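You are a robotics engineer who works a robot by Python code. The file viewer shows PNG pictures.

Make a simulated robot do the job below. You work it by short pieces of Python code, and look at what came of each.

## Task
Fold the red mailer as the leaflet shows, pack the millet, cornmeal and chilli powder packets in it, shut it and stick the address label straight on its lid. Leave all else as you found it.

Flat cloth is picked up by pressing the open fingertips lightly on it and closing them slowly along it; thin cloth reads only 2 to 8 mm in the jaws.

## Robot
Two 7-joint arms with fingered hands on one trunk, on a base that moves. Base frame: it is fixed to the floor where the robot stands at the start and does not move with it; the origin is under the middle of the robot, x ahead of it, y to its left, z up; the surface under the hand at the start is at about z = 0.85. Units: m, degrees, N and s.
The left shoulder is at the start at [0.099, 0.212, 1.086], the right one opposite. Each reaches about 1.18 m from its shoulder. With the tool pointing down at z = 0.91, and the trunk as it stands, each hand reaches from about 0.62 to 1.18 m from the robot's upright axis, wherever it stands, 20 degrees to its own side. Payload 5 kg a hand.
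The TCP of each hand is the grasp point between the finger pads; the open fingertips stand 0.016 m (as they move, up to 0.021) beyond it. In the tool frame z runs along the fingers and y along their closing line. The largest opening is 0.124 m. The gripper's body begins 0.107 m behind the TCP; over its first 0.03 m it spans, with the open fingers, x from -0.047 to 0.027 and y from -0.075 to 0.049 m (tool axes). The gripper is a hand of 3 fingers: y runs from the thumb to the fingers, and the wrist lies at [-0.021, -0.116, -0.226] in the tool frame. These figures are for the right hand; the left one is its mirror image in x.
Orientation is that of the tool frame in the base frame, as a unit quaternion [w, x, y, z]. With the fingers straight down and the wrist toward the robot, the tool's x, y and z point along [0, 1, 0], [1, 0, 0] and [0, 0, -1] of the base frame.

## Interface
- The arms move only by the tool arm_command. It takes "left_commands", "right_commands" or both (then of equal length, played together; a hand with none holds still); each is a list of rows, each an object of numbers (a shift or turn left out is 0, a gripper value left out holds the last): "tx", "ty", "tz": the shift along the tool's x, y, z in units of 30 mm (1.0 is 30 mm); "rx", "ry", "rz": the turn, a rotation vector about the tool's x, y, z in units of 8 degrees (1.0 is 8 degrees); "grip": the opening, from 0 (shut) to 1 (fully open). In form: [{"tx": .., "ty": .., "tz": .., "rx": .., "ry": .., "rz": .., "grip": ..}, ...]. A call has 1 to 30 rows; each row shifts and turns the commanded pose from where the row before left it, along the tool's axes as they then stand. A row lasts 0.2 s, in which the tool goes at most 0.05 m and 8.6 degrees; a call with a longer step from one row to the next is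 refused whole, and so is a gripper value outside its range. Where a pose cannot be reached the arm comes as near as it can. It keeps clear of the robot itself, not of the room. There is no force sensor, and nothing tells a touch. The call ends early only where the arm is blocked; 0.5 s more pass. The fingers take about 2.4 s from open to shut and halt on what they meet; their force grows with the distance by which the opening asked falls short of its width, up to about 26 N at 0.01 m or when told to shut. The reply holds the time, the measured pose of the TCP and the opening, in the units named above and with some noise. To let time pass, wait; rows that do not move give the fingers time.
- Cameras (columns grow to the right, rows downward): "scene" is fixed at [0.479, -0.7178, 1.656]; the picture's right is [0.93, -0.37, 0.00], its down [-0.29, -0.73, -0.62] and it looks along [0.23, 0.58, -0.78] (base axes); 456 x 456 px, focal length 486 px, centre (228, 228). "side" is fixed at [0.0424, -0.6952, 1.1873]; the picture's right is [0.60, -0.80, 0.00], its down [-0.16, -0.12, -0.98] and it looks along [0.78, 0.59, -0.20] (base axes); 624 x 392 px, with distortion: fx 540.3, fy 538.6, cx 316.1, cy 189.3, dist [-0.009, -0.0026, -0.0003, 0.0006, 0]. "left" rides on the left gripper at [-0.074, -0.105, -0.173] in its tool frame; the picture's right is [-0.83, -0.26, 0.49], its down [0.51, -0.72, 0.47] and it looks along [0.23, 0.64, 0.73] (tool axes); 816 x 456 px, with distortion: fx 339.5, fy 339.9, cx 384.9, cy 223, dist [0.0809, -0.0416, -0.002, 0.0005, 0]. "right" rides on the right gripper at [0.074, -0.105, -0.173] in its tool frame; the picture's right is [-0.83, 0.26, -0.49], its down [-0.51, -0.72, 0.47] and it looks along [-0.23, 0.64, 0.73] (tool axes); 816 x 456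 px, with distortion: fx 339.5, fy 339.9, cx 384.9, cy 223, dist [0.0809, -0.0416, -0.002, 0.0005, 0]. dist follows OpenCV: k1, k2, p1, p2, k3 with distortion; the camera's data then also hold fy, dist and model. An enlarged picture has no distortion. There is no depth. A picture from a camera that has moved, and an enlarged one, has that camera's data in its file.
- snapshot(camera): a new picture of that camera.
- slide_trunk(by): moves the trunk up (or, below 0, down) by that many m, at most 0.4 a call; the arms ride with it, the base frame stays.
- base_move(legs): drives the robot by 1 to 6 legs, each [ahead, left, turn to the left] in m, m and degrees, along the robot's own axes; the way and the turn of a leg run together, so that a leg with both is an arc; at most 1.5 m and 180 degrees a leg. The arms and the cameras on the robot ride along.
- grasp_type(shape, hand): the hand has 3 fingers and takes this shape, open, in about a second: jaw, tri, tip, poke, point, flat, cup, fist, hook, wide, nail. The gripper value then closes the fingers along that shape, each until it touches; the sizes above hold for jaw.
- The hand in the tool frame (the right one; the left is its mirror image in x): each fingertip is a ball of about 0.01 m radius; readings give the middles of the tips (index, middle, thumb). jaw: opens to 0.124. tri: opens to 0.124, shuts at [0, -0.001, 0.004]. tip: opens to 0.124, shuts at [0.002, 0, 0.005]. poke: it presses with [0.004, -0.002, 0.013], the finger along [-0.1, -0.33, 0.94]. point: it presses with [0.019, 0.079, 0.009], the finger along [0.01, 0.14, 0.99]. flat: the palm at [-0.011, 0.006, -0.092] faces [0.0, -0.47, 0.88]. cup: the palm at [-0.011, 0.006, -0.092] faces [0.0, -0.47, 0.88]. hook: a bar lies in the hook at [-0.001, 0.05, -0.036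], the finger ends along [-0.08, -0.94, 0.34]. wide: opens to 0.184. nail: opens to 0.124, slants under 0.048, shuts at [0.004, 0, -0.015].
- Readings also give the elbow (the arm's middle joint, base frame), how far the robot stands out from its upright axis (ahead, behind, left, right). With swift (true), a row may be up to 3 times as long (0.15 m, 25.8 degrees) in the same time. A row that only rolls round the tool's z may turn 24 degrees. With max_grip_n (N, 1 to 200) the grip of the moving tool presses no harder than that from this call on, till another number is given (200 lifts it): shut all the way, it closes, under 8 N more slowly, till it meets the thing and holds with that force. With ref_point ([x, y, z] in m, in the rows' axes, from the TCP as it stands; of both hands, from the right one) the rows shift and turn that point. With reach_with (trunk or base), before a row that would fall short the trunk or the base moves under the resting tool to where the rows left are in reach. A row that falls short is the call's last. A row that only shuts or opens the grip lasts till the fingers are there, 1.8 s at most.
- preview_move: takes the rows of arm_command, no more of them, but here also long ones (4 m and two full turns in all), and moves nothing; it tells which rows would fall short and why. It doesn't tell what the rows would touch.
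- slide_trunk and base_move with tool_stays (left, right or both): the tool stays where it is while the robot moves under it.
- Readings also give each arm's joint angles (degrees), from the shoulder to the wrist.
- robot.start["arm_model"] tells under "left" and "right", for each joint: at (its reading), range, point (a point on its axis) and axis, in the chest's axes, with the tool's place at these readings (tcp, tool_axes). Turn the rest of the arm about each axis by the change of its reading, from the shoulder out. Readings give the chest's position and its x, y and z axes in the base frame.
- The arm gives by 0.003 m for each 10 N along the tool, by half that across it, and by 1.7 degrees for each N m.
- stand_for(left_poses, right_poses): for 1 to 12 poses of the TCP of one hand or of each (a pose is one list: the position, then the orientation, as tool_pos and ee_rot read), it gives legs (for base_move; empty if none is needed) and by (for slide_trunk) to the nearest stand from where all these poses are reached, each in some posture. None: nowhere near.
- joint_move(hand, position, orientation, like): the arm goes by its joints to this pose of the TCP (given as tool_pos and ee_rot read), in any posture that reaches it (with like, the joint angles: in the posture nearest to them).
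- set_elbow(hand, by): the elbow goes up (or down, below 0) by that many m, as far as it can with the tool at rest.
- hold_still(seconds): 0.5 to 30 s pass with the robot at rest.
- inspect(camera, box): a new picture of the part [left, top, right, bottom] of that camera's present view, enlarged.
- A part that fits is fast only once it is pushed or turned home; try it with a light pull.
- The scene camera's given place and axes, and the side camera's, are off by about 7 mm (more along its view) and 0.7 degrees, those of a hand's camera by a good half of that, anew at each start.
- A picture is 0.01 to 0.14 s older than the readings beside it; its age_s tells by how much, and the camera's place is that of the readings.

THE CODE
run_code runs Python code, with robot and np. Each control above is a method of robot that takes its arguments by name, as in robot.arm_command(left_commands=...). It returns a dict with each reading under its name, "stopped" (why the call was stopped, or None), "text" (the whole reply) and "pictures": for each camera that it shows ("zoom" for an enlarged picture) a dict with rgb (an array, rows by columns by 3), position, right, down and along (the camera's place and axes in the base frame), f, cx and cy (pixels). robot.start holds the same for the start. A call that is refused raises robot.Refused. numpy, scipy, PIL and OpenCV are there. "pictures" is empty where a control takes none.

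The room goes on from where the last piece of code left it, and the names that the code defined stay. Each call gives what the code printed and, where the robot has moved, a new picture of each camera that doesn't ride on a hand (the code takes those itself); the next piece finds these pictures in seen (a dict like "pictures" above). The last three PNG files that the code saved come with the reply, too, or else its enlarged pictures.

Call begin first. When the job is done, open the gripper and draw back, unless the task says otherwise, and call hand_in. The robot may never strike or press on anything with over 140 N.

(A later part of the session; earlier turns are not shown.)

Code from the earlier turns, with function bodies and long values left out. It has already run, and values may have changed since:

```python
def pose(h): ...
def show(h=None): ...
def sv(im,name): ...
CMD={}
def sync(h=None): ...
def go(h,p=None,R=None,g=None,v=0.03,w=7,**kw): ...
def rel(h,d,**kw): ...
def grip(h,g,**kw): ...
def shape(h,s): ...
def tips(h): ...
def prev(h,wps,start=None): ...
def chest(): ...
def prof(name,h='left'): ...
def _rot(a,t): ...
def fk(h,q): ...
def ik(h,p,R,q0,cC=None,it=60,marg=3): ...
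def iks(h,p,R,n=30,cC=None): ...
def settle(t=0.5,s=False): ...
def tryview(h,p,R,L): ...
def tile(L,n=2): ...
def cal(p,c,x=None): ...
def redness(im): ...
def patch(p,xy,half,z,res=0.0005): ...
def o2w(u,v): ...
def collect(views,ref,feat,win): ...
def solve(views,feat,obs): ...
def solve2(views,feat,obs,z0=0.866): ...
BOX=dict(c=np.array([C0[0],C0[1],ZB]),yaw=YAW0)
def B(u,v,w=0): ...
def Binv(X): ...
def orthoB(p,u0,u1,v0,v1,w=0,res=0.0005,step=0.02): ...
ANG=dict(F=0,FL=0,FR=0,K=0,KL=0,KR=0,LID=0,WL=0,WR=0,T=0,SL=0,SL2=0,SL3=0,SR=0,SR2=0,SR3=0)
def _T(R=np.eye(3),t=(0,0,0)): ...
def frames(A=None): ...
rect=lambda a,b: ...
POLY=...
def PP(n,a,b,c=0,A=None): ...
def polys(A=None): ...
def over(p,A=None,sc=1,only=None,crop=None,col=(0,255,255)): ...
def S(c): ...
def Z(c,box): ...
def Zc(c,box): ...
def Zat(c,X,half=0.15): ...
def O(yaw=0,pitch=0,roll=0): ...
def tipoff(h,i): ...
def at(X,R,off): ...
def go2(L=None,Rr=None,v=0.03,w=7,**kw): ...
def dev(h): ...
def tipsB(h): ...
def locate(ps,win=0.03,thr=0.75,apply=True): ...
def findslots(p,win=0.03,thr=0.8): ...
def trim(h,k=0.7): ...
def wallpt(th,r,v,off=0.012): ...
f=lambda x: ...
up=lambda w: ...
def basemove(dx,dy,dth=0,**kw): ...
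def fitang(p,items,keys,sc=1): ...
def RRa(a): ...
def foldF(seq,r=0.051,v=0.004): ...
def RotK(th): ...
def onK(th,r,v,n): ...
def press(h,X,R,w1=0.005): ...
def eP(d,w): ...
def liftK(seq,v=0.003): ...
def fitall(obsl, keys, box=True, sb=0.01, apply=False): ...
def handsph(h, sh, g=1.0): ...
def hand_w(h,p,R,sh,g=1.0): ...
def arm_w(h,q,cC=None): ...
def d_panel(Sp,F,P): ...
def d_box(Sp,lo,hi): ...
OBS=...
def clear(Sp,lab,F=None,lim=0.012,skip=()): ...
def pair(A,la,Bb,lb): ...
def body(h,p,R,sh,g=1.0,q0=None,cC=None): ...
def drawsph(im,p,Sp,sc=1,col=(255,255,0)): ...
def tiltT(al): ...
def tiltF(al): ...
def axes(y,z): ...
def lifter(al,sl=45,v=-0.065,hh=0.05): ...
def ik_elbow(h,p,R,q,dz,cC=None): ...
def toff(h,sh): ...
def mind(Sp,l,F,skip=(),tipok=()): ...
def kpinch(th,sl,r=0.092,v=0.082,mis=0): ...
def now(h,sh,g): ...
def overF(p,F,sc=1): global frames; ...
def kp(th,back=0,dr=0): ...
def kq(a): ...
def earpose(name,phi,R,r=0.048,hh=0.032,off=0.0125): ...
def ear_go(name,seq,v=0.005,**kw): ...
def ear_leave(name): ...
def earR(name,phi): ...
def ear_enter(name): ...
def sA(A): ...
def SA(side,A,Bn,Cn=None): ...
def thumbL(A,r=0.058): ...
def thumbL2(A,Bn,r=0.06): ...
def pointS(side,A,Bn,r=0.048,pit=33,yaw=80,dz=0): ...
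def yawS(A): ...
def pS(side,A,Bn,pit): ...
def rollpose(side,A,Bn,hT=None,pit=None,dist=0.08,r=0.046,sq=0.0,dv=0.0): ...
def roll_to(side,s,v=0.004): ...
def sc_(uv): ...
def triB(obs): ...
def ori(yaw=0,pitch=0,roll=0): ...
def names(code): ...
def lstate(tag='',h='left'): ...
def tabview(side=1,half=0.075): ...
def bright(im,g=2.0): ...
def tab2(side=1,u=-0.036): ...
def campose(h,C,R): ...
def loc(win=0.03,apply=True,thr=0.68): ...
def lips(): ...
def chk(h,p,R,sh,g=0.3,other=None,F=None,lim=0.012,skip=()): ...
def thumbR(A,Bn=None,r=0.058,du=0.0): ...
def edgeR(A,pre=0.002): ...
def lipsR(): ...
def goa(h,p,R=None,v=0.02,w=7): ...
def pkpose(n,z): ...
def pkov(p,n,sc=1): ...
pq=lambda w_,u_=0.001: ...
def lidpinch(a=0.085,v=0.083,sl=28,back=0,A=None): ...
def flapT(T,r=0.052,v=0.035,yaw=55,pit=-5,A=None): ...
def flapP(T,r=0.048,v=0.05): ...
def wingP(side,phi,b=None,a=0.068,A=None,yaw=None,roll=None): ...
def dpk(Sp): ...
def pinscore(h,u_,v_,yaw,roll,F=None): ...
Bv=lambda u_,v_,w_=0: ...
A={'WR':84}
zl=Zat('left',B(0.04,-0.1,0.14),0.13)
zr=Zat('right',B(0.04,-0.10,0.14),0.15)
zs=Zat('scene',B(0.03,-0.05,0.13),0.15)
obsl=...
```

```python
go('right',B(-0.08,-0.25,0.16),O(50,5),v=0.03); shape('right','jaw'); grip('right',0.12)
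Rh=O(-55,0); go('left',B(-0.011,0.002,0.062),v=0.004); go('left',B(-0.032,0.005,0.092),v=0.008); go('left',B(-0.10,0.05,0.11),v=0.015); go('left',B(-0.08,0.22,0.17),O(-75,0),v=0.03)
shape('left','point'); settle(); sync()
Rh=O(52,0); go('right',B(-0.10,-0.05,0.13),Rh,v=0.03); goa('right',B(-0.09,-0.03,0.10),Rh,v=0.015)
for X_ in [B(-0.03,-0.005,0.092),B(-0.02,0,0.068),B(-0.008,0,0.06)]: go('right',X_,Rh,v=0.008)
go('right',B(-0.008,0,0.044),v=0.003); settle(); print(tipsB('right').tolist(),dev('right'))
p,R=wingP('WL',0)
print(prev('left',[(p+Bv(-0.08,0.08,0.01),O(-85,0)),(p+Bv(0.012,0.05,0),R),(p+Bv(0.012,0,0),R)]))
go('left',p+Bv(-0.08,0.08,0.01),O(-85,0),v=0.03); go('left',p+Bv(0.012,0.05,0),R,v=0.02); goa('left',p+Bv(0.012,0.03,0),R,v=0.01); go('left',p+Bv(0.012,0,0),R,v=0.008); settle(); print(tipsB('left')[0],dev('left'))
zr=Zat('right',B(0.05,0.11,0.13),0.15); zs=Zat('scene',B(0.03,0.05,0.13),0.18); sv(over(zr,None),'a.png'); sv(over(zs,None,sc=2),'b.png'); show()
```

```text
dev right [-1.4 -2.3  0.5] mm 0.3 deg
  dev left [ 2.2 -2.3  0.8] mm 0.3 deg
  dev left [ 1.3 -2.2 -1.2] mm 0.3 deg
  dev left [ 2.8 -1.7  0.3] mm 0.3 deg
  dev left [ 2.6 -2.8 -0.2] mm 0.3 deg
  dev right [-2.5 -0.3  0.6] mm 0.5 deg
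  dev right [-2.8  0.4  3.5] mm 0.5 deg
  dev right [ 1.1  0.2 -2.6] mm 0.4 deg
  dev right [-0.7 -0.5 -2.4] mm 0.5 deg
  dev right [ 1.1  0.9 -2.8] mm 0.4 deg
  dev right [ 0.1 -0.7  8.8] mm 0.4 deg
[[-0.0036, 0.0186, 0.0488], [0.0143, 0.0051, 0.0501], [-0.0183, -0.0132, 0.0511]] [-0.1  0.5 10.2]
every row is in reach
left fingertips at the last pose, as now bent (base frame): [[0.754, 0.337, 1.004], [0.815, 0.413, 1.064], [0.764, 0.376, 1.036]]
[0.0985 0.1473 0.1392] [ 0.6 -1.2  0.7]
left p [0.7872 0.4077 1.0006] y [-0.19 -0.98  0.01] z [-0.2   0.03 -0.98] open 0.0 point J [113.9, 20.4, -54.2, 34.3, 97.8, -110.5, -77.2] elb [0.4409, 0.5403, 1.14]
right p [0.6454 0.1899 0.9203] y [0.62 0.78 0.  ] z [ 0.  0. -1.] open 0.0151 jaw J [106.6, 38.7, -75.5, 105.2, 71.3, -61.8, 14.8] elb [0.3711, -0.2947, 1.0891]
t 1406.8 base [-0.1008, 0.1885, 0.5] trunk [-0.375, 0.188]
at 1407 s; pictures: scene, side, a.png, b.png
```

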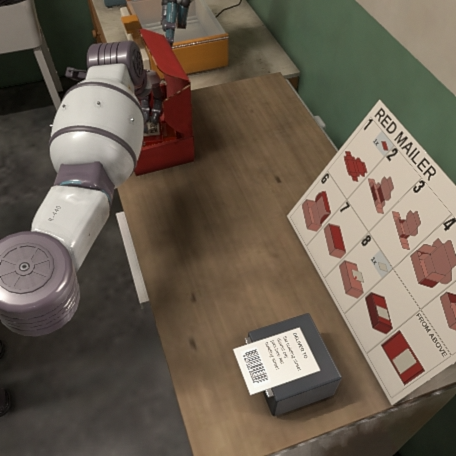

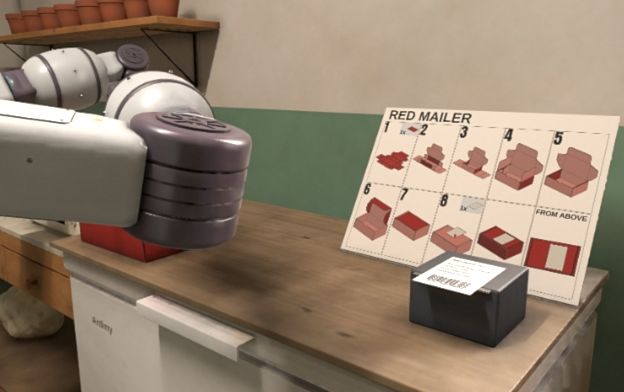

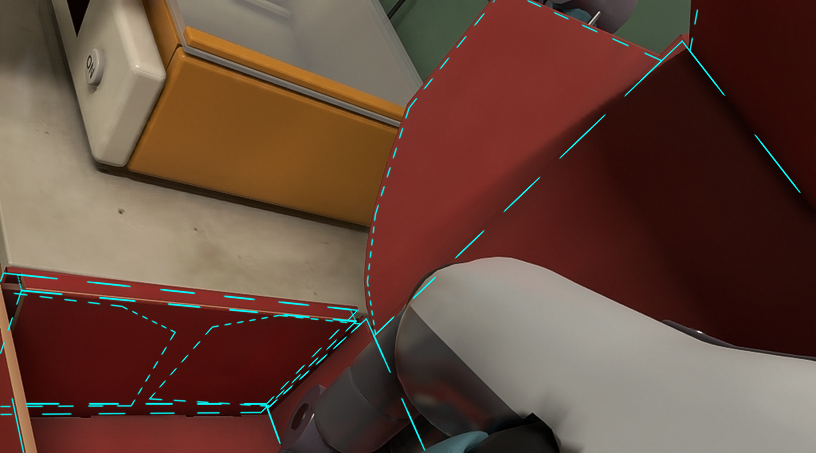

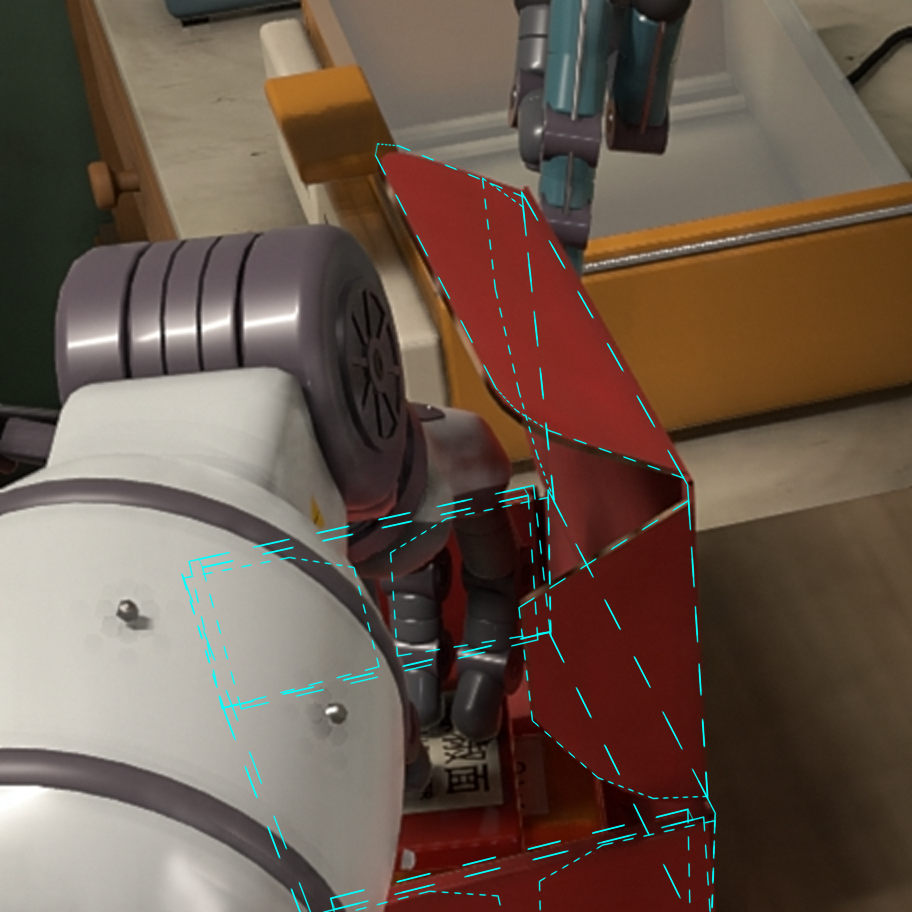

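```python
for phi in [0,12,24,36,48,60,72]:
    go('left',*wingP('WL',phi,A={'LID':ANG['LID']+np.interp(phi,[0,20,50,80],[0,5,5,2])}),v=0.004,w=3)
print(tipsB('left')[0],dev('left'),dev('right'))
za=Zat('right',B(0.04,0.1,0.13),0.15); ia=over(za,{'WL':72},only=['WL','LID','SL2'])
for phi in [84,96,108,116,122]:
    go('left',*wingP('WL',phi,b=0.042,A={'LID':ANG['LID']+2-np.interp(phi,[90,122],[0,2])}),v=0.003,w=3); print(phi,tipsB('left')[0],dev('left'),dev('right'))
settle(); zb=Zat('right',B(0.04,0.08,0.13),0.15); ib=over(zb,{'WL':122},only=['WL','LID','SL2'])
for phi in [110,95,80,68]: go('left',*wingP('WL',phi,b=0.042),v=0.005,w=3)
go('left',CMD['left'][0]+Bv(0,0.04,0.0),v=0.015); settle()
zr=Zat('right',B(0.04,0.1,0.14),0.13); zl=Zat('left',B(0.04,0.1,0.13),0.15)
sv(np.vstack([ia,ib]),'a.png'); sv(np.vstack([over(zr,{'WL':84},only=['WL','LID','SL2']),over(zl,{'WL':84},only=['WL','LID','SL2'])]),'b.png')
```

```text
[0.0337 0.119  0.1347] [ 0.6  0.1 -1.5] [-0.3 -0.2 10. ]
84 [0.0325 0.1127 0.1356] [-0.4  1.  -1.2] [-0.4 -0.1 10. ]
96 [0.0308 0.1048 0.1361] [-0.5  2.  -0.5] [-1.1  1.2  9.4]
108 [0.0317 0.0936 0.1395] [-0.1  1.2  0.2] [-0.5  1.1  9.5]
116 [0.0315 0.0866 0.1372] [-1.2 -0.6 -0.9] [-0.8  1.6  9.2]
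122 [0.0339 0.083  0.1388] [-0.1  0.1  0.4] [-0.2  1.2  9.5]
at 1427 s; pictures: scene, side, a.png, b.png
```

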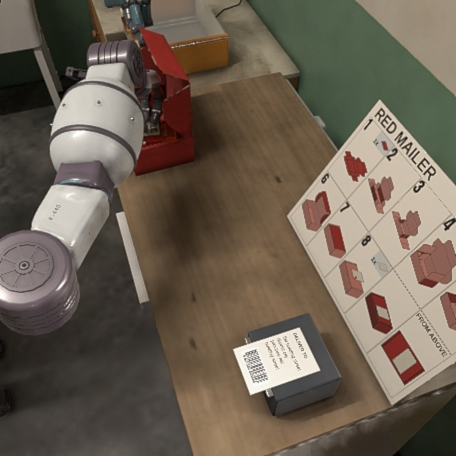

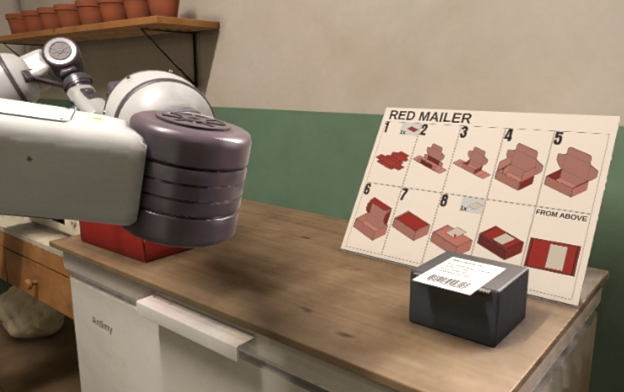

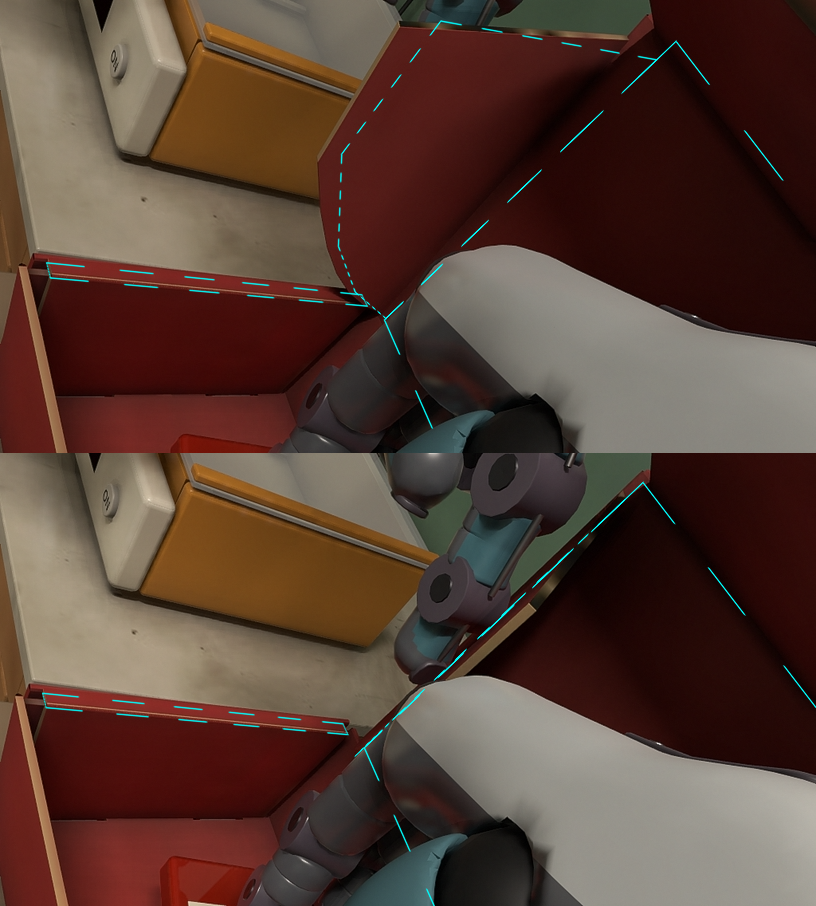

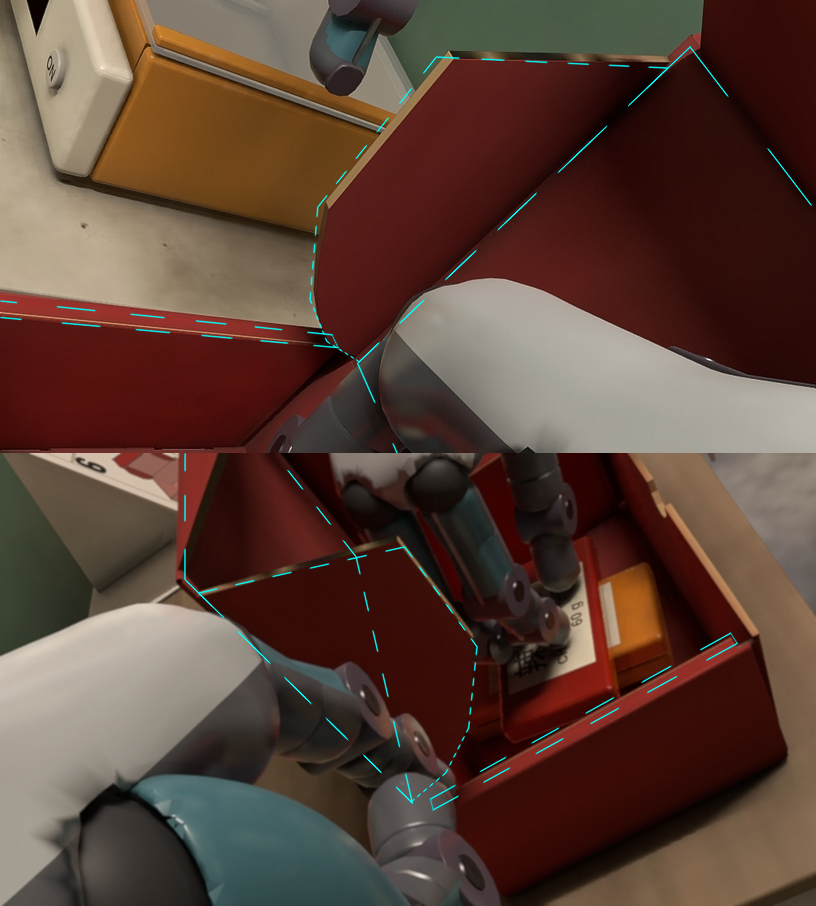

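```python
ANG.update({'WL':87,'T':59})
def LT(lam,T): return {'LID':180-lam-ANG['K'],'T':T}
def closeP(lam,T,r=0.046,v=-0.01,yaw=38,pit=None):
    pit=np.interp(lam,[30,90],[10,0]) if pit is None else pit
    R=O(yaw,pit); return at(PP('T',r,v,-0.0103,LT(lam,T)),R,toff('right','point')),R
def stopP(du=0.0,roll=20,w_=0.028,yaw=-93):
    R=O(yaw,0,roll); return at(B(0.0835+du,0.0,w_),R,(-0.0045,0,0.004)),R
for roll in [20,-20]: print(roll,stopP(roll=roll)[1][:,2].round(2))
CS=[(90,59),(90,72),(82,78),(72,81),(62,84),(52,87),(44,92),(37,98),(31,99),(26,99),(22,99)]
for lam,T in CS: print(lam,T,Binv(closeP(lam,T)[0]+closeP(lam,T)[1]@toff('right','point')),chk('right',*closeP(lam,T),'point',1,F=frames(LT(lam,T)),lim=0.012))
```

```text
20 [ 0.34 -0.02 -0.94]
-20 [-0.34  0.02 -0.94]
90 59 [ 0.041  -0.01    0.2358] [True, [119.0, 44.0, -69.0, 107.0, 78.0, -76.0, 26.0], {'T': ('ixT', -2)}]
90 72 [ 0.0346 -0.01    0.2273] [True, [118.0, 45.0, -69.0, 109.0, 77.0, -75.0, 27.0], {'T': ('ixT', -2)}]
82 78 [ 0.0115 -0.01    0.2155] [True, [117.0, 47.0, -69.0, 114.0, 76.0, -74.0, 30.0], {'T': ('ixT', -2)}]
72 81 [-0.013  -0.01    0.1997] [True, [115.0, 49.0, -69.0, 119.0, 73.0, -72.0, 33.0], {'T': ('ixT', -2)}]
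62 84 [-0.0338 -0.01    0.18  ] [True, [113.0, 51.0, -70.0, 123.0, 69.0, -70.0, 36.0], {'T': ('ixT', -2)}]
52 87 [-0.0503 -0.01    0.1571] [True, [110.0, 53.0, -71.0, 127.0, 65.0, -67.0, 38.0], {'T': ('ixT', -2)}]
44 92 [-0.059  -0.01    0.1354] [True, [107.0, 55.0, -71.0, 129.0, 61.0, -65.0, 40.0], {'T': ('ixT', -2)}]
37 98 [-0.0624 -0.01    0.1151] [True, [105.0, 55.0, -72.0, 130.0, 57.0, -62.0, 41.0], {'T': ('ixT', -2)}]
31 99 [-0.0656 -0.01    0.1   ] [True, [103.0, 56.0, -73.0, 131.0, 54.0, -61.0, 42.0], {'T': ('ixT', -2)}]
26 99 [-0.0677 -0.01    0.0876] [True, [101.0, 56.0, -73.0, 131.0, 52.0, -60.0, 42.0], {'F': ('ixT', 10), 'T': ('ixT', -2)}]
22 99 [-0.0686 -0.01    0.0776] [True, [100.0, 56.0, -74.0, 131.0, 51.0, -59.0, 42.0], {'F': ('ixT', 1), 'T': ('ixT', -2)}]
at 1427 s; pictures: none, as the robot has not moved
```

```python
print(POLY.keys(), OBS)
a=Zat('scene',B(0,0,0.1),0.25); b=Zat('side',B(0,0,0.1),0.3)
sv(over(a,sc=2),'a.png'); sv(over(b,sc=1.5),'b.png'); sv(tile([S('left'),S('right')],1),'c.png')
```

```text
dict_keys(['floor', 'F', 'K', 'FL', 'FR', 'KL', 'KR', 'LID', 'T', 'WL', 'WR', 'SL', 'SR', 'SL2', 'SR2', 'SL3', 'SR3']) {'table': ((0.528, -0.58, 0), (1.07, 0.355, 0.863)), 'handle': ((0.5, -0.32, 0.8), (0.54, 0.02, 0.85)), 'wall': ((1.06, -2, 0), (2, 2, 3)), 'bench': ((0.6, 0.38, 0), (1.1, 1.5, 0.82)), 'hatch': ((0.68, 0.49, 0.8), (0.99, 0.85, 0.91)), 'disp': ((0.62, -0.53, 0.86), (0.77, -0.385, 0.935))}
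at 1427 s; pictures: a.png, b.png, c.png
```

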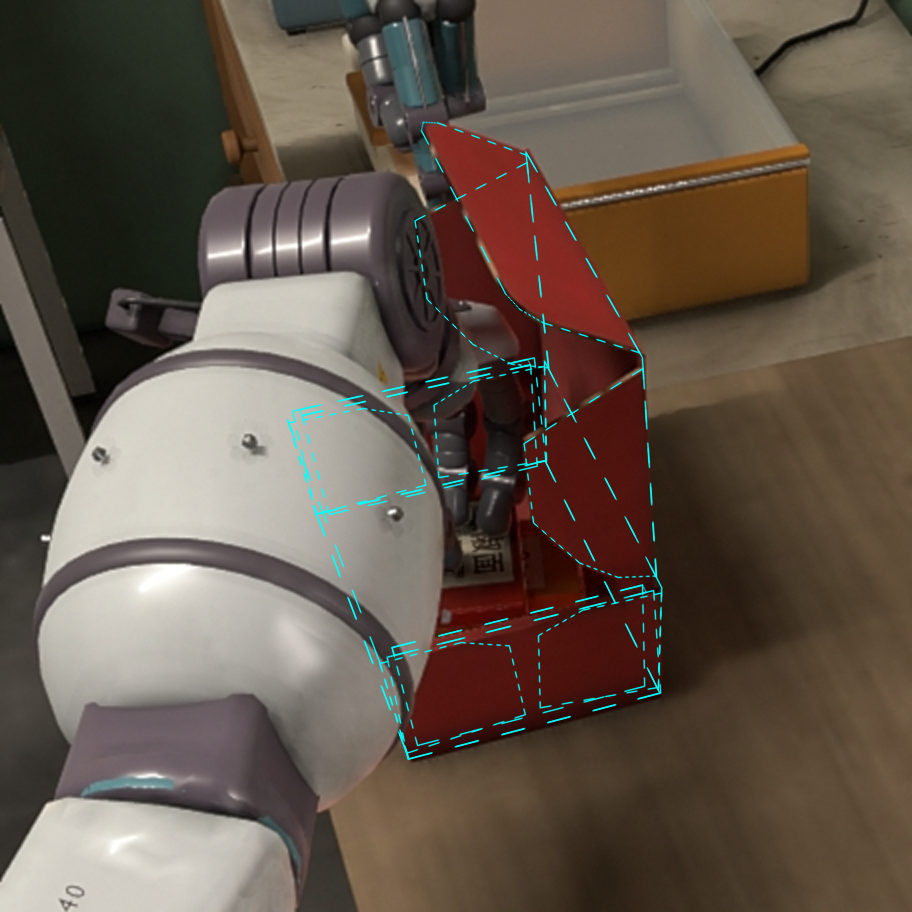

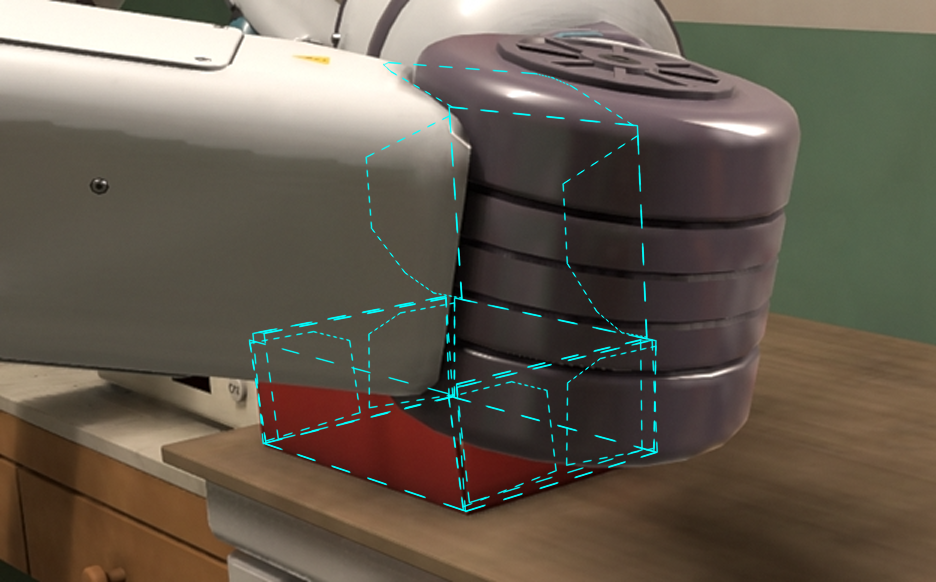

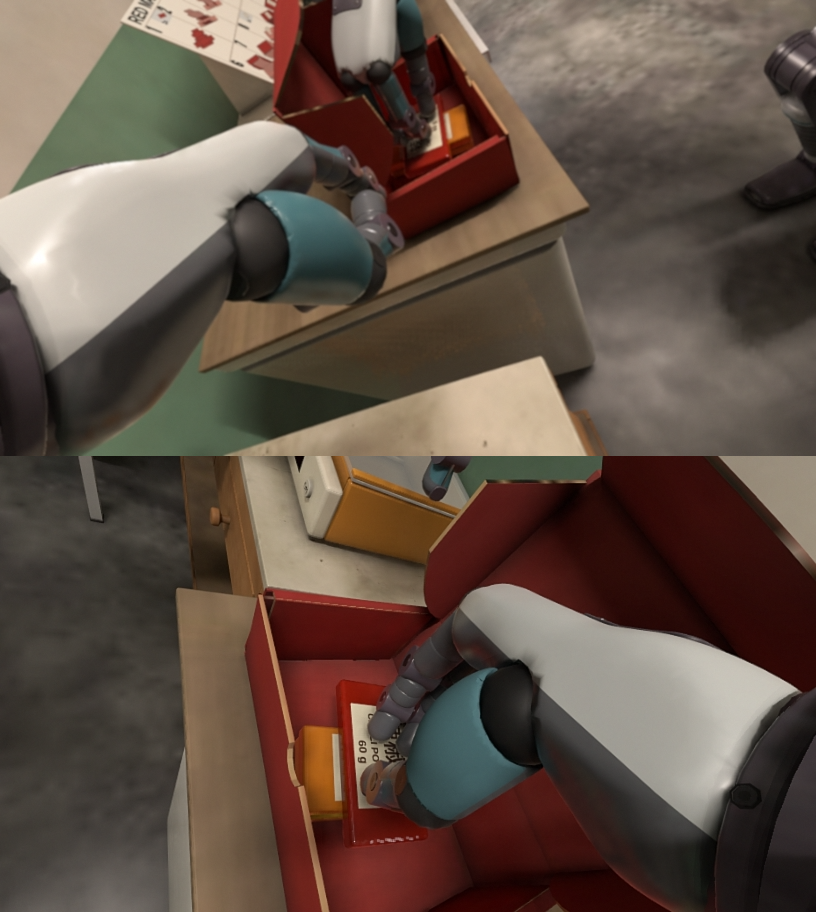

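```python
show()
print(POLY['WL'],POLY['T'])
for yaw in (-93,-90):
  for roll in (-10,-20,-30):
    for pit in (0,15,30):
        R=O(yaw,pit,roll); p=at(B(0.0835,0,0.036),R,(-0.0045,0,0.004))
        print(yaw,roll,pit,R[:,2].round(2),R[:,1].round(2),chk('left',p,R,'jaw',1.0,lim=0.025))
```

```text
left p [0.709  0.4299 1.0032] y [ 0.07 -1.    0.  ] z [ 0. -0. -1.] open 0.0 point J [98.8, 41.0, -45.4, 78.9, 97.5, -92.7, -52.6] elb [0.3404, 0.6946, 1.0622]
right p [0.6451 0.1911 0.9191] y [ 0.62  0.78 -0.  ] z [ 0.   -0.01 -1.  ] open 0.0156 jaw J [106.7, 38.6, -75.6, 105.1, 71.3, -62.1, 14.7] elb [0.373, -0.2922, 1.0889]
t 1426.9 base [-0.1008, 0.1885, 0.5] trunk [-0.375, 0.188]
[[ 0.     -0.001 ]
 [ 0.021  -0.008 ]
 [ 0.041  -0.025 ]
 [ 0.0625 -0.058 ]
 [ 0.0625 -0.105 ]
 [ 0.     -0.127 ]] [[ 0.    -0.092]
 [ 0.052 -0.092]
 [ 0.062 -0.086]
 [ 0.066 -0.075]
 [ 0.066  0.075]
 [ 0.062  0.086]
 [ 0.052  0.092]
 [ 0.     0.092]]
-93 -10 0 [-0.17  0.01 -0.98] [-0.07 -1.    0.  ] [True, [101.0, 16.0, -55.0, 59.0, 94.0, -91.0, -53.0], {'K': ('ix1', -11), 'KR': ('ixT', 25), 'LID': ('ix1', -11), 'T': ('cam', -7), 'WL': ('cam', 14), 'WR': ('md1', 23), 'SR3': ('ixT', 20)}]
-93 -10 15 [-0.18 -0.25 -0.95] [-0.02 -0.97  0.25] [True, [96.0, 19.0, -48.0, 60.0, 102.0, -86.0, -57.0], {'floor': ('thT', 17), 'K': ('ix1', -8), 'KL': ('th1', 22), 'LID': ('ix1', -8), 'WL': ('th0', 13), 'WR': ('ixT', 23), 'SL2': ('th1', 22), 'SL3': ('th1', 21), 'SR3': ('ixT', 23), 'table': ('thT', 13)}]
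-93 -10 30 [-0.18 -0.49 -0.85] [ 0.03 -0.87  0.49] [True, [90.0, 20.0, -42.0, 60.0, 110.0, -82.0, -62.0], {'floor': ('thT', 6), 'K': ('th0', -6), 'KL': ('th0', 10), 'LID': ('th0', -7), 'WL': ('th0', -6), 'SL': ('th0', 13), 'SL2': ('th0', 10), 'SL3': ('th0', 10), 'table': ('thT', -5), 'hatch': ('bulge', 17)}]
-93 -20 0 [-0.34  0.02 -0.94] [-0.07 -1.    0.  ] [True, [104.0, 11.0, -56.0, 46.0, 98.0, -98.0, -54.0], {'K': ('ixT', -9), 'KR': ('ixT', 25), 'LID': ('ix1', -5), 'T': ('cam', 7), 'WL': ('bulge', 11), 'SR3': ('ixT', 20), 'table': ('mdT', 22)}]
-93 -20 15 [-0.35 -0.24 -0.91] [ 0.02 -0.97  0.24] [True, [99.0, 15.0, -49.0, 50.0, 105.0, -92.0, -55.0], {'floor': ('thT', 15), 'K': ('ixT', -4), 'KL': ('th1', 24), 'LID': ('ix1', -2), 'WL': ('th1', 18), 'WR': ('ixT', 23), 'SL3': ('th1', 24), 'SR3': ('ixT', 25), 'table': ('thT', 13)}]
-93 -20 30 [-0.33 -0.48 -0.81] [ 0.11 -0.88  0.47] [True, [92.0, 17.0, -43.0, 53.0, 113.0, -86.0, -57.0], {'floor': ('thT', 0), 'K': ('th2', -4), 'KL': ('th0', 13), 'LID': ('th0', -1), 'WL': ('th0', 7), 'SL': ('th0', 18), 'SL2': ('th0', 16), 'SL3': ('th0', 16), 'table': ('thT', -4), 'hatch': ('bulge', 12)}]
-93 -30 0 [-0.5   0.03 -0.87] [-0.07 -1.    0.  ] [True, [108.0, 4.0, -57.0, 27.0, 101.0, -105.0, -58.0], {'K': ('ixT', -9), 'KR': ('ixT', 25), 'LID': ('bulge', -9), 'T': ('bulge', -13), 'WL': ('bulge', -14), 'SR3': ('ixT', 20), 'table': ('mdT', 19)}]
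-93 -30 15 [-0.5  -0.23 -0.84] [ 0.07 -0.97  0.22] [True, [102.0, 10.0, -50.0, 37.0, 108.0, -98.0, -54.0], {'floor': ('thT', 14), 'K': ('ixT', -1), 'LID': ('ix1', 4), 'WL': ('th1', 22), 'WR': ('ixT', 24), 'SL3': ('th2', 24), 'table': ('thT', 13)}]
-93 -30 30 [-0.46 -0.47 -0.75] [ 0.19 -0.88  0.43] [True, [95.0, 14.0, -44.0, 44.0, 115.0, -91.0, -53.0], {'floor': ('thT', -4), 'K': ('thT', -8), 'KL': ('th0', 17), 'LID': ('th0', 5), 'WL': ('th0', 12), 'SL': ('th1', 22), 'SL2': ('th0', 22), 'SL3': ('th1', 19), 'table': ('thT', -2), 'hatch': ('bulge', 9)}]
-90 -10 0 [-0.17  0.   -0.98] [-0.01 -1.    0.  ] [True, [101.0, 17.0, -54.0, 61.0, 93.0, -89.0, -50.0], {'K': ('ix1', -8), 'LID': ('ix1', -8), 'T': ('cam', -10), 'WL': ('cam', 15), 'SL3': ('th2', 25), 'SR3': ('ixT', 22)}]
-90 -10 15 [-0.17 -0.26 -0.95] [ 0.03 -0.97  0.25] [True, [95.0, 20.0, -48.0, 62.0, 101.0, -84.0, -54.0], {'floor': ('thT', 15), 'K': ('th1', -7), 'KL': ('th1', 21), 'LID': ('th0', -9), 'T': ('wrist', 24), 'WL': ('palm', 9), 'WR': ('ixT', 23), 'SL': ('th1', 25), 'SL2': ('th1', 20), 'SL3': ('th1', 19), 'SR3': ('ixT', 25), 'table': ('thT', 13)}]
-90 -10 30 [-0.16 -0.5  -0.85] [ 0.08 -0.87  0.49] [True, [89.0, 21.0, -41.0, 63.0, 109.0, -79.0, -60.0], {'floor': ('thT', 2), 'K': ('th0', -10), 'KL': ('th0', 8), 'LID': ('th0', -12), 'WL': ('th0', -11), 'SL': ('th0', 11), 'SL2': ('th0', 7), 'SL3': ('th0', 6), 'table': ('thT', -5), 'hatch': ('bulge', 19)}]
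-90 -20 0 [-0.34  0.   -0.94] [-0.01 -1.    0.  ] [True, [103.0, 12.0, -55.0, 48.0, 98.0, -96.0, -51.0], {'K': ('ixT', -5), 'LID': ('ix1', -2), 'T': ('cam', 4), 'WL': ('cam', 11), 'SR3': ('ixT', 22), 'table': ('mdT', 22)}]
-90 -20 15 [-0.33 -0.25 -0.91] [ 0.08 -0.97  0.24] [True, [97.0, 16.0, -48.0, 53.0, 104.0, -89.0, -52.0], {'floor': ('thT', 13), 'K': ('th2', -2), 'KL': ('th1', 22), 'LID': ('th1', -1), 'WL': ('th1', 15), 'WR': ('ixT', 24), 'SL2': ('th1', 24), 'SL3': ('th1', 21), 'table': ('thT', 13)}]
-90 -20 30 [-0.3  -0.5  -0.81] [ 0.16 -0.87  0.47] [True, [91.0, 19.0, -42.0, 56.0, 112.0, -83.0, -55.0], {'floor': ('thT', -3), 'K': ('th2', -7), 'KL': ('th0', 11), 'LID': ('th0', -5), 'WL': ('th0', 2), 'SL': ('th0', 15), 'SL2': ('th0', 12), 'SL3': ('th0', 12), 'table': ('thT', -4), 'hatch': ('bulge', 10)}]
-90 -30 0 [-0.5   0.01 -0.87] [-0.01 -1.    0.  ] [True, [107.0, 6.0, -56.0, 31.0, 101.0, -103.0, -54.0], {'K': ('ixT', -5), 'LID': ('bulge', 2), 'T': ('bulge', 0), 'WL': ('bulge', -5), 'SR3': ('ixT', 22), 'table': ('mdT', 19)}]
-90 -30 15 [-0.49 -0.25 -0.84] [ 0.12 -0.97  0.22] [True, [100.0, 12.0, -49.0, 41.0, 108.0, -96.0, -51.0], {'floor': ('thT', 12), 'K': ('thT', -4), 'KL': ('th1', 23), 'LID': ('th1', 5), 'WL': ('th1', 19), 'SL3': ('th2', 21), 'table': ('thT', 13)}]
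-90 -30 30 [-0.44 -0.49 -0.75] [ 0.24 -0.87  0.43] [True, [93.0, 16.0, -43.0, 48.0, 114.0, -88.0, -50.0], {'floor': ('thT', -5), 'K': ('th2', -10), 'KL': ('th0', 14), 'LID': ('th0', 1), 'WL': ('th0', 8), 'SL': ('th0', 19), 'SL2': ('th0', 18), 'SL3': ('th1', 16), 'table': ('thT', -2), 'hatch': ('bulge', 4)}]
at 1427 s; pictures: none, as the robot has not moved
```

```python
def stopP(du=0.0,roll=-20,w_=0.036,yaw=-86.5,v=0.0):
    R=O(yaw,0,roll); return at(B(0.0835+du,v,w_),R,(-0.0045,0,0.004)),R
p,R=stopP()
for t in [(-0.009,0.071,0.004),(0.016,0.072,0.005),(0,-0.072,0.002)]: print(Binv(p+R@np.array(t)).round(4))
for du in (0,0.015,0.03):
    for roll in (-20,-24):
        print(du,roll,chk('left',*stopP(du,roll),'jaw',1.0,lim=0.025,other=(*pose('right'),'jaw',0.12)))
pL,RL=pose('left')
print(Binv(pL))
W=[(B(0.07,0.26,0.16),O(-85)),(B(0.14,0.17,0.14),O(-86,0,-10)),(stopP(0.04,w_=0.09,v=0.06)),(stopP(0.04,w_=0.04)),stopP(0.02)]
for q in W: print(chk('left',*q,'jaw',1.0,lim=0.03))
print(prev('left',W))
```

```text
[ 0.0836 -0.0711  0.0375]
[ 0.1068 -0.0707  0.028 ]
[0.084  0.0722 0.0363]
0 -20 [True, [102.0, 14.0, -54.0, 51.0, 97.0, -94.0, -47.0], {'K': ('th2', -2), 'LID': ('th1', -1), 'T': ('cam', 1), 'WL': ('cam', 11), 'SL3': ('thT', 23), 'SR3': ('ixT', 24), 'table': ('mdT', 22)}, ('th1', 'md0', 42)]
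0 -24 [True, [103.0, 12.0, -55.0, 46.0, 99.0, -96.0, -48.0], {'K': ('ixT', -1), 'LID': ('th1', 2), 'T': ('cam', 8), 'WL': ('cam', 13), 'SL3': ('thT', 23), 'SR3': ('ixT', 24), 'table': ('mdT', 21)}, ('th1', 'md0', 45)]
0.015 -20 [True, [104.0, 12.0, -55.0, 45.0, 97.0, -94.0, -50.0], {'K': ('th2', 13), 'LID': ('cam', 8), 'T': ('cam', 8), 'WL': ('cam', 13), 'table': ('mdT', 22)}, ('th1', 'md0', 55)]
0.015 -24 [True, [105.0, 9.0, -55.0, 39.0, 98.0, -97.0, -51.0], {'K': ('ixT', 14), 'LID': ('cam', 15), 'T': ('bulge', 15), 'WL': ('bulge', 11), 'table': ('mdT', 21)}, ('th1', 'md0', 59)]
0.03 -20 [True, [106.0, 9.0, -55.0, 39.0, 96.0, -95.0, -54.0], {'LID': ('cam', 16), 'T': ('bulge', 14), 'WL': ('bulge', 12), 'table': ('mdT', 22)}, ('th1', 'md0', 70)]
0.03 -24 [True, [108.0, 6.0, -55.0, 31.0, 98.0, -98.0, -56.0], {'LID': ('bulge', 7), 'T': ('bulge', 3), 'WL': ('bulge', 3), 'table': ('mdT', 21)}, ('bulge', 'ix0', 66)]
[0.0521 0.241  0.1373]
[True, [102.0, 40.0, -46.0, 74.0, 98.0, -95.0, -55.0], {}]
[True, [110.0, 23.0, -51.0, 47.0, 96.0, -100.0, -59.0], {}]
[True, [109.0, 12.0, -54.0, 37.0, 98.0, -100.0, -55.0], {}]
[True, [107.0, 7.0, -55.0, 34.0, 96.0, -95.0, -56.0], {'LID': ('bulge', 12), 'T': ('bulge', 6), 'WL': ('bulge', 8), 'table': ('mdT', 26)}]
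[True, [104.0, 11.0, -55.0, 43.0, 97.0, -94.0, -51.0], {'K': ('th2', 18), 'LID': ('cam', 10), 'T': ('cam', 11), 'WL': ('cam', 15), 'table': ('mdT', 22)}]
every row is in reach
left fingertips at the last pose, as now bent (base frame): [[0.749, 0.11, 0.911], [0.799, 0.198, 0.965], [0.753, 0.15, 0.943]]
at 1427 s; pictures: scene, side
```

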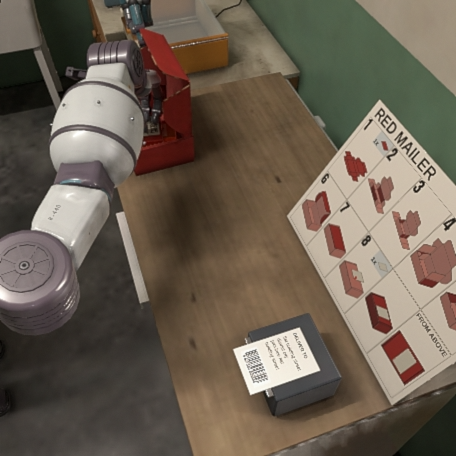

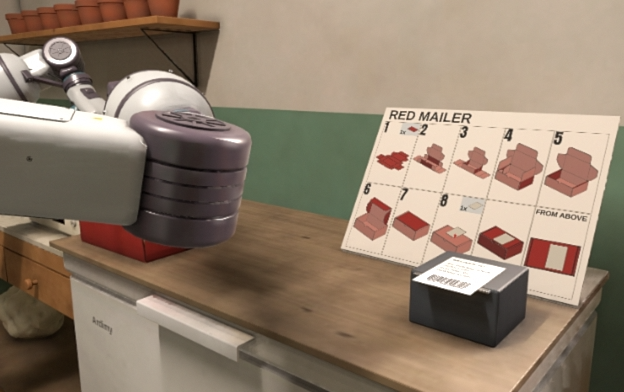

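```python
Rr=CMD['right'][1]
W=[(B(-0.011,0,0.062),Rr),(B(-0.032,-0.005,0.092),Rr),(B(-0.10,-0.05,0.11),Rr)]
for q in W: print(chk('right',*q,'jaw',0.12,lim=0.015))
print(prev('right',W))
go('right',W[0][0],v=0.006)
go('right',W[1][0],v=0.012)
go('right',W[2][0],v=0.02)
show('right')
sv(over(Zat('scene',B(0,0,0.1),0.22),sc=2),'a.png'); sv(over(S('right')),'b.png')
```

```text
[True, [107.0, 39.0, -75.0, 106.0, 72.0, -62.0, 15.0], {}]
[True, [109.0, 41.0, -74.0, 109.0, 73.0, -65.0, 17.0], {}]
[True, [109.0, 49.0, -73.0, 121.0, 74.0, -66.0, 21.0], {}]
every row is in reach
right fingertips at the last pose, as now bent (base frame): [[0.558, 0.159, 0.968], [0.576, 0.145, 0.968], [0.542, 0.127, 0.969]]
  dev right [ 1.3 -1.  -2.9] mm 0.5 deg
  dev right [-0.1 -1.5 -2.7] mm 0.5 deg
  dev right [ 2.   0.2 -1.7] mm 0.3 deg
right p [0.555  0.1412 0.9742] y [ 0.62  0.78 -0.  ] z [ 0. -0. -1.] open 0.016 jaw J [108.7, 49.0, -72.8, 121.1, 74.0, -66.0, 20.9] elb [0.3224, -0.3583, 1.1183]
t 1430.9 base [-0.1008, 0.1885, 0.5] trunk [-0.375, 0.188]
at 1431 s; pictures: scene, side, a.png, b.png
```

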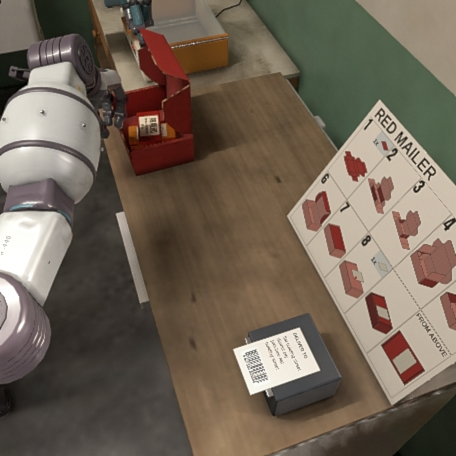

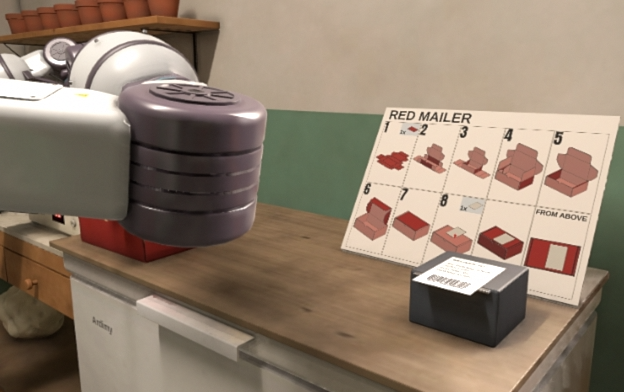

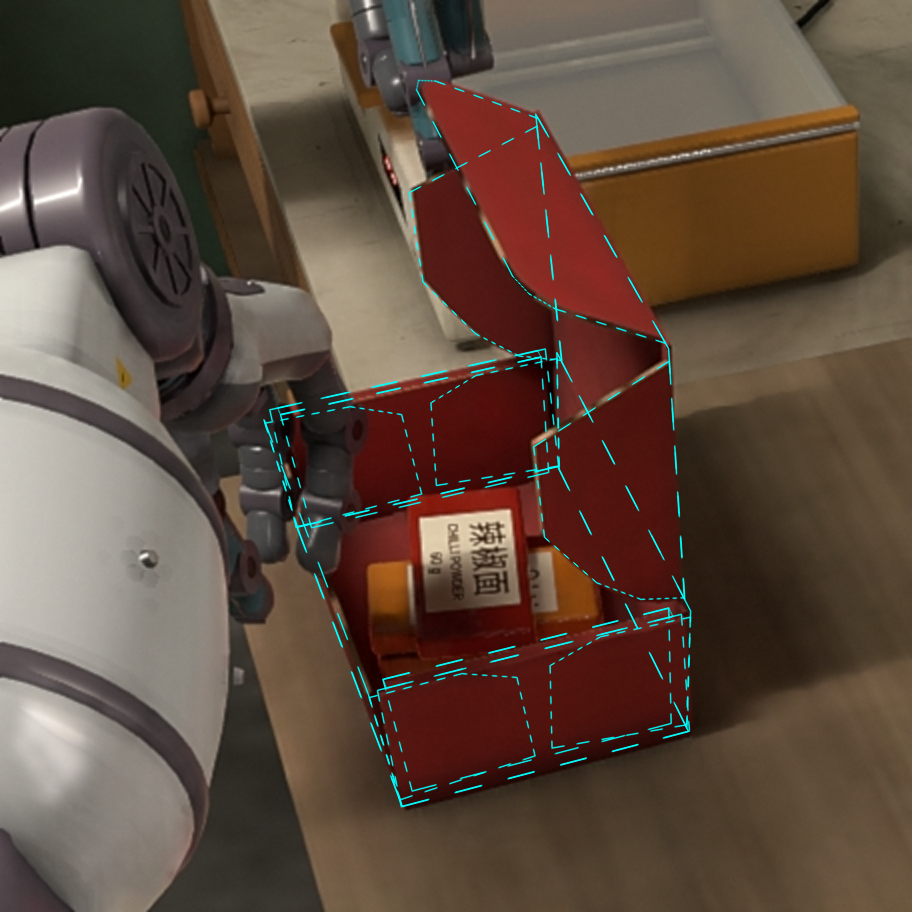

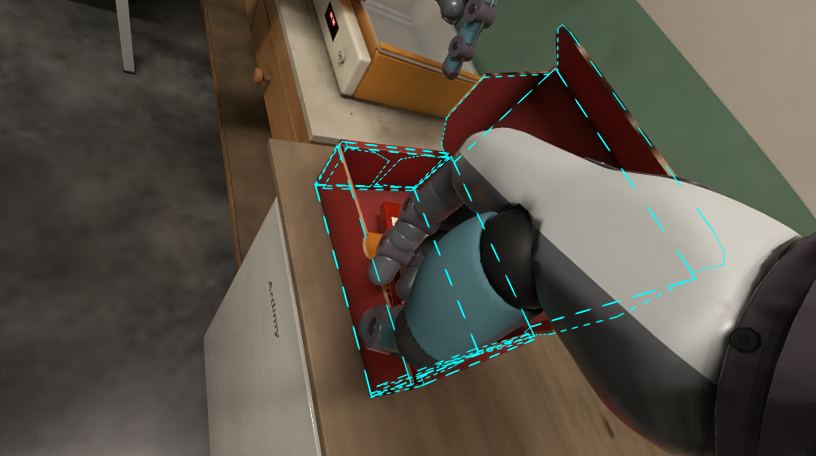

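```python
go('left',B(0.07,0.26,0.16),O(-85),v=0.02)
shape('left','jaw'); 
go('left',B(0.14,0.19,0.14),O(-86,0,-10),v=0.02)
go('left',*stopP(0.035,w_=0.075,v=0.06),v=0.015)
print(chk('left',*pose('left'),'jaw',1.0,lim=0.04))
p0,R0_=closeP(90,59)
W=[(B(-0.08,-0.10,0.20),O(48)),(B(-0.07,-0.10,0.29),O(42)),(p0+up(0.05),R0_),(p0+up(0.012),R0_)]
for q in W: print(chk('right',*q,'point',lim=0.02,other=(*pose('left'),'jaw',1.0)))
print(prev('right',W))
```

```text
[True, [107.0, 13.0, -52.0, 41.0, 96.0, -99.0, -54.0], {'K': ('ixT', 31), 'LID': ('ixT', 30)}]
[True, [115.0, 52.0, -68.0, 118.0, 83.0, -71.0, 19.0], {}, ('ixT', 'ix0', 168)]
[True, [122.0, 49.0, -66.0, 114.0, 86.0, -79.0, 25.0], {}, ('ixT', 'ix0', 189)]
[True, [123.0, 43.0, -68.0, 106.0, 81.0, -79.0, 26.0], {}, ('ixT', 'palm', 131)]
[True, [120.0, 44.0, -69.0, 107.0, 79.0, -76.0, 26.0], {'T': ('ixT', 8)}, ('ixT', 'ix0', 107)]
every row is in reach
right fingertips at the last pose, as now bent (base frame): [[0.653, 0.134, 1.106], [0.667, 0.116, 1.106], [0.629, 0.107, 1.107]]
at 1438 s; pictures: scene, side
```

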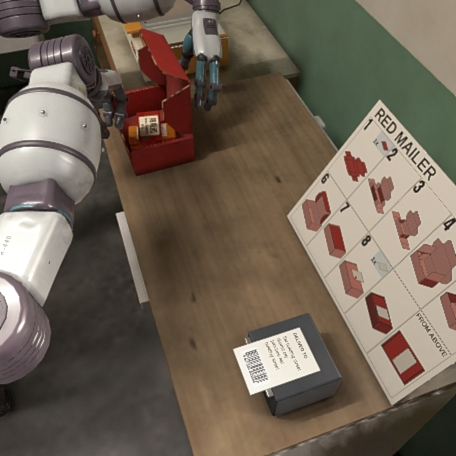

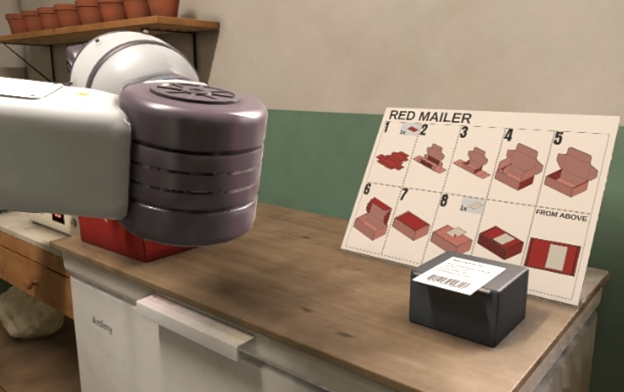

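```python
go('right',*W[0],v=0.025); go('right',*W[1],v=0.025)
shape('right','point')
go('right',*W[2],v=0.02); goa('right',*W[3],v=0.012)
show(); print(tipsB('right'), Binv(PP('T',0.046,-0.01,-0.0103)))
sv(over(Zat('scene',B(0,0,0.12),0.22),sc=2),'a.png'); sv(tile([over(S('right')),over(S('left'))],1),'b.png')
```

```text
dev right [ 0.2 -0.2 -2.7] mm 0.5 deg
  dev right [ 0.5  1.  -2.4] mm 0.4 deg
  dev right [-1.4 -0.9 -4. ] mm 0.8 deg
  dev right [ 1.4 -1.6 -2.4] mm 0.7 deg
left p [0.7783 0.2472 0.9426] y [ 0.05 -1.    0.  ] z [-0.34 -0.02 -0.94] open 0.1237 jaw J [107.3, 13.7, -53.0, 41.4, 97.5, -99.0, -53.8] elb [0.4462, 0.4843, 1.0871]
right p [0.6435 0.118  1.1141] y [ 0.79  0.61 -0.  ] z [ 0. -0. -1.] open 0.119 point J [120.4, 43.8, -69.2, 107.5, 79.2, -76.3, 26.1] elb [0.3556, -0.3318, 1.1888]
t 1446.1 base [-0.1008, 0.1885, 0.5] trunk [-0.375, 0.188]
[[ 0.0389 -0.0086  0.2478]
 [-0.0079 -0.088   0.317 ]
 [ 0.0053 -0.0313  0.281 ]] [ 0.0414 -0.01    0.2359]
at 1446 s; pictures: scene, side, a.png, b.png
```

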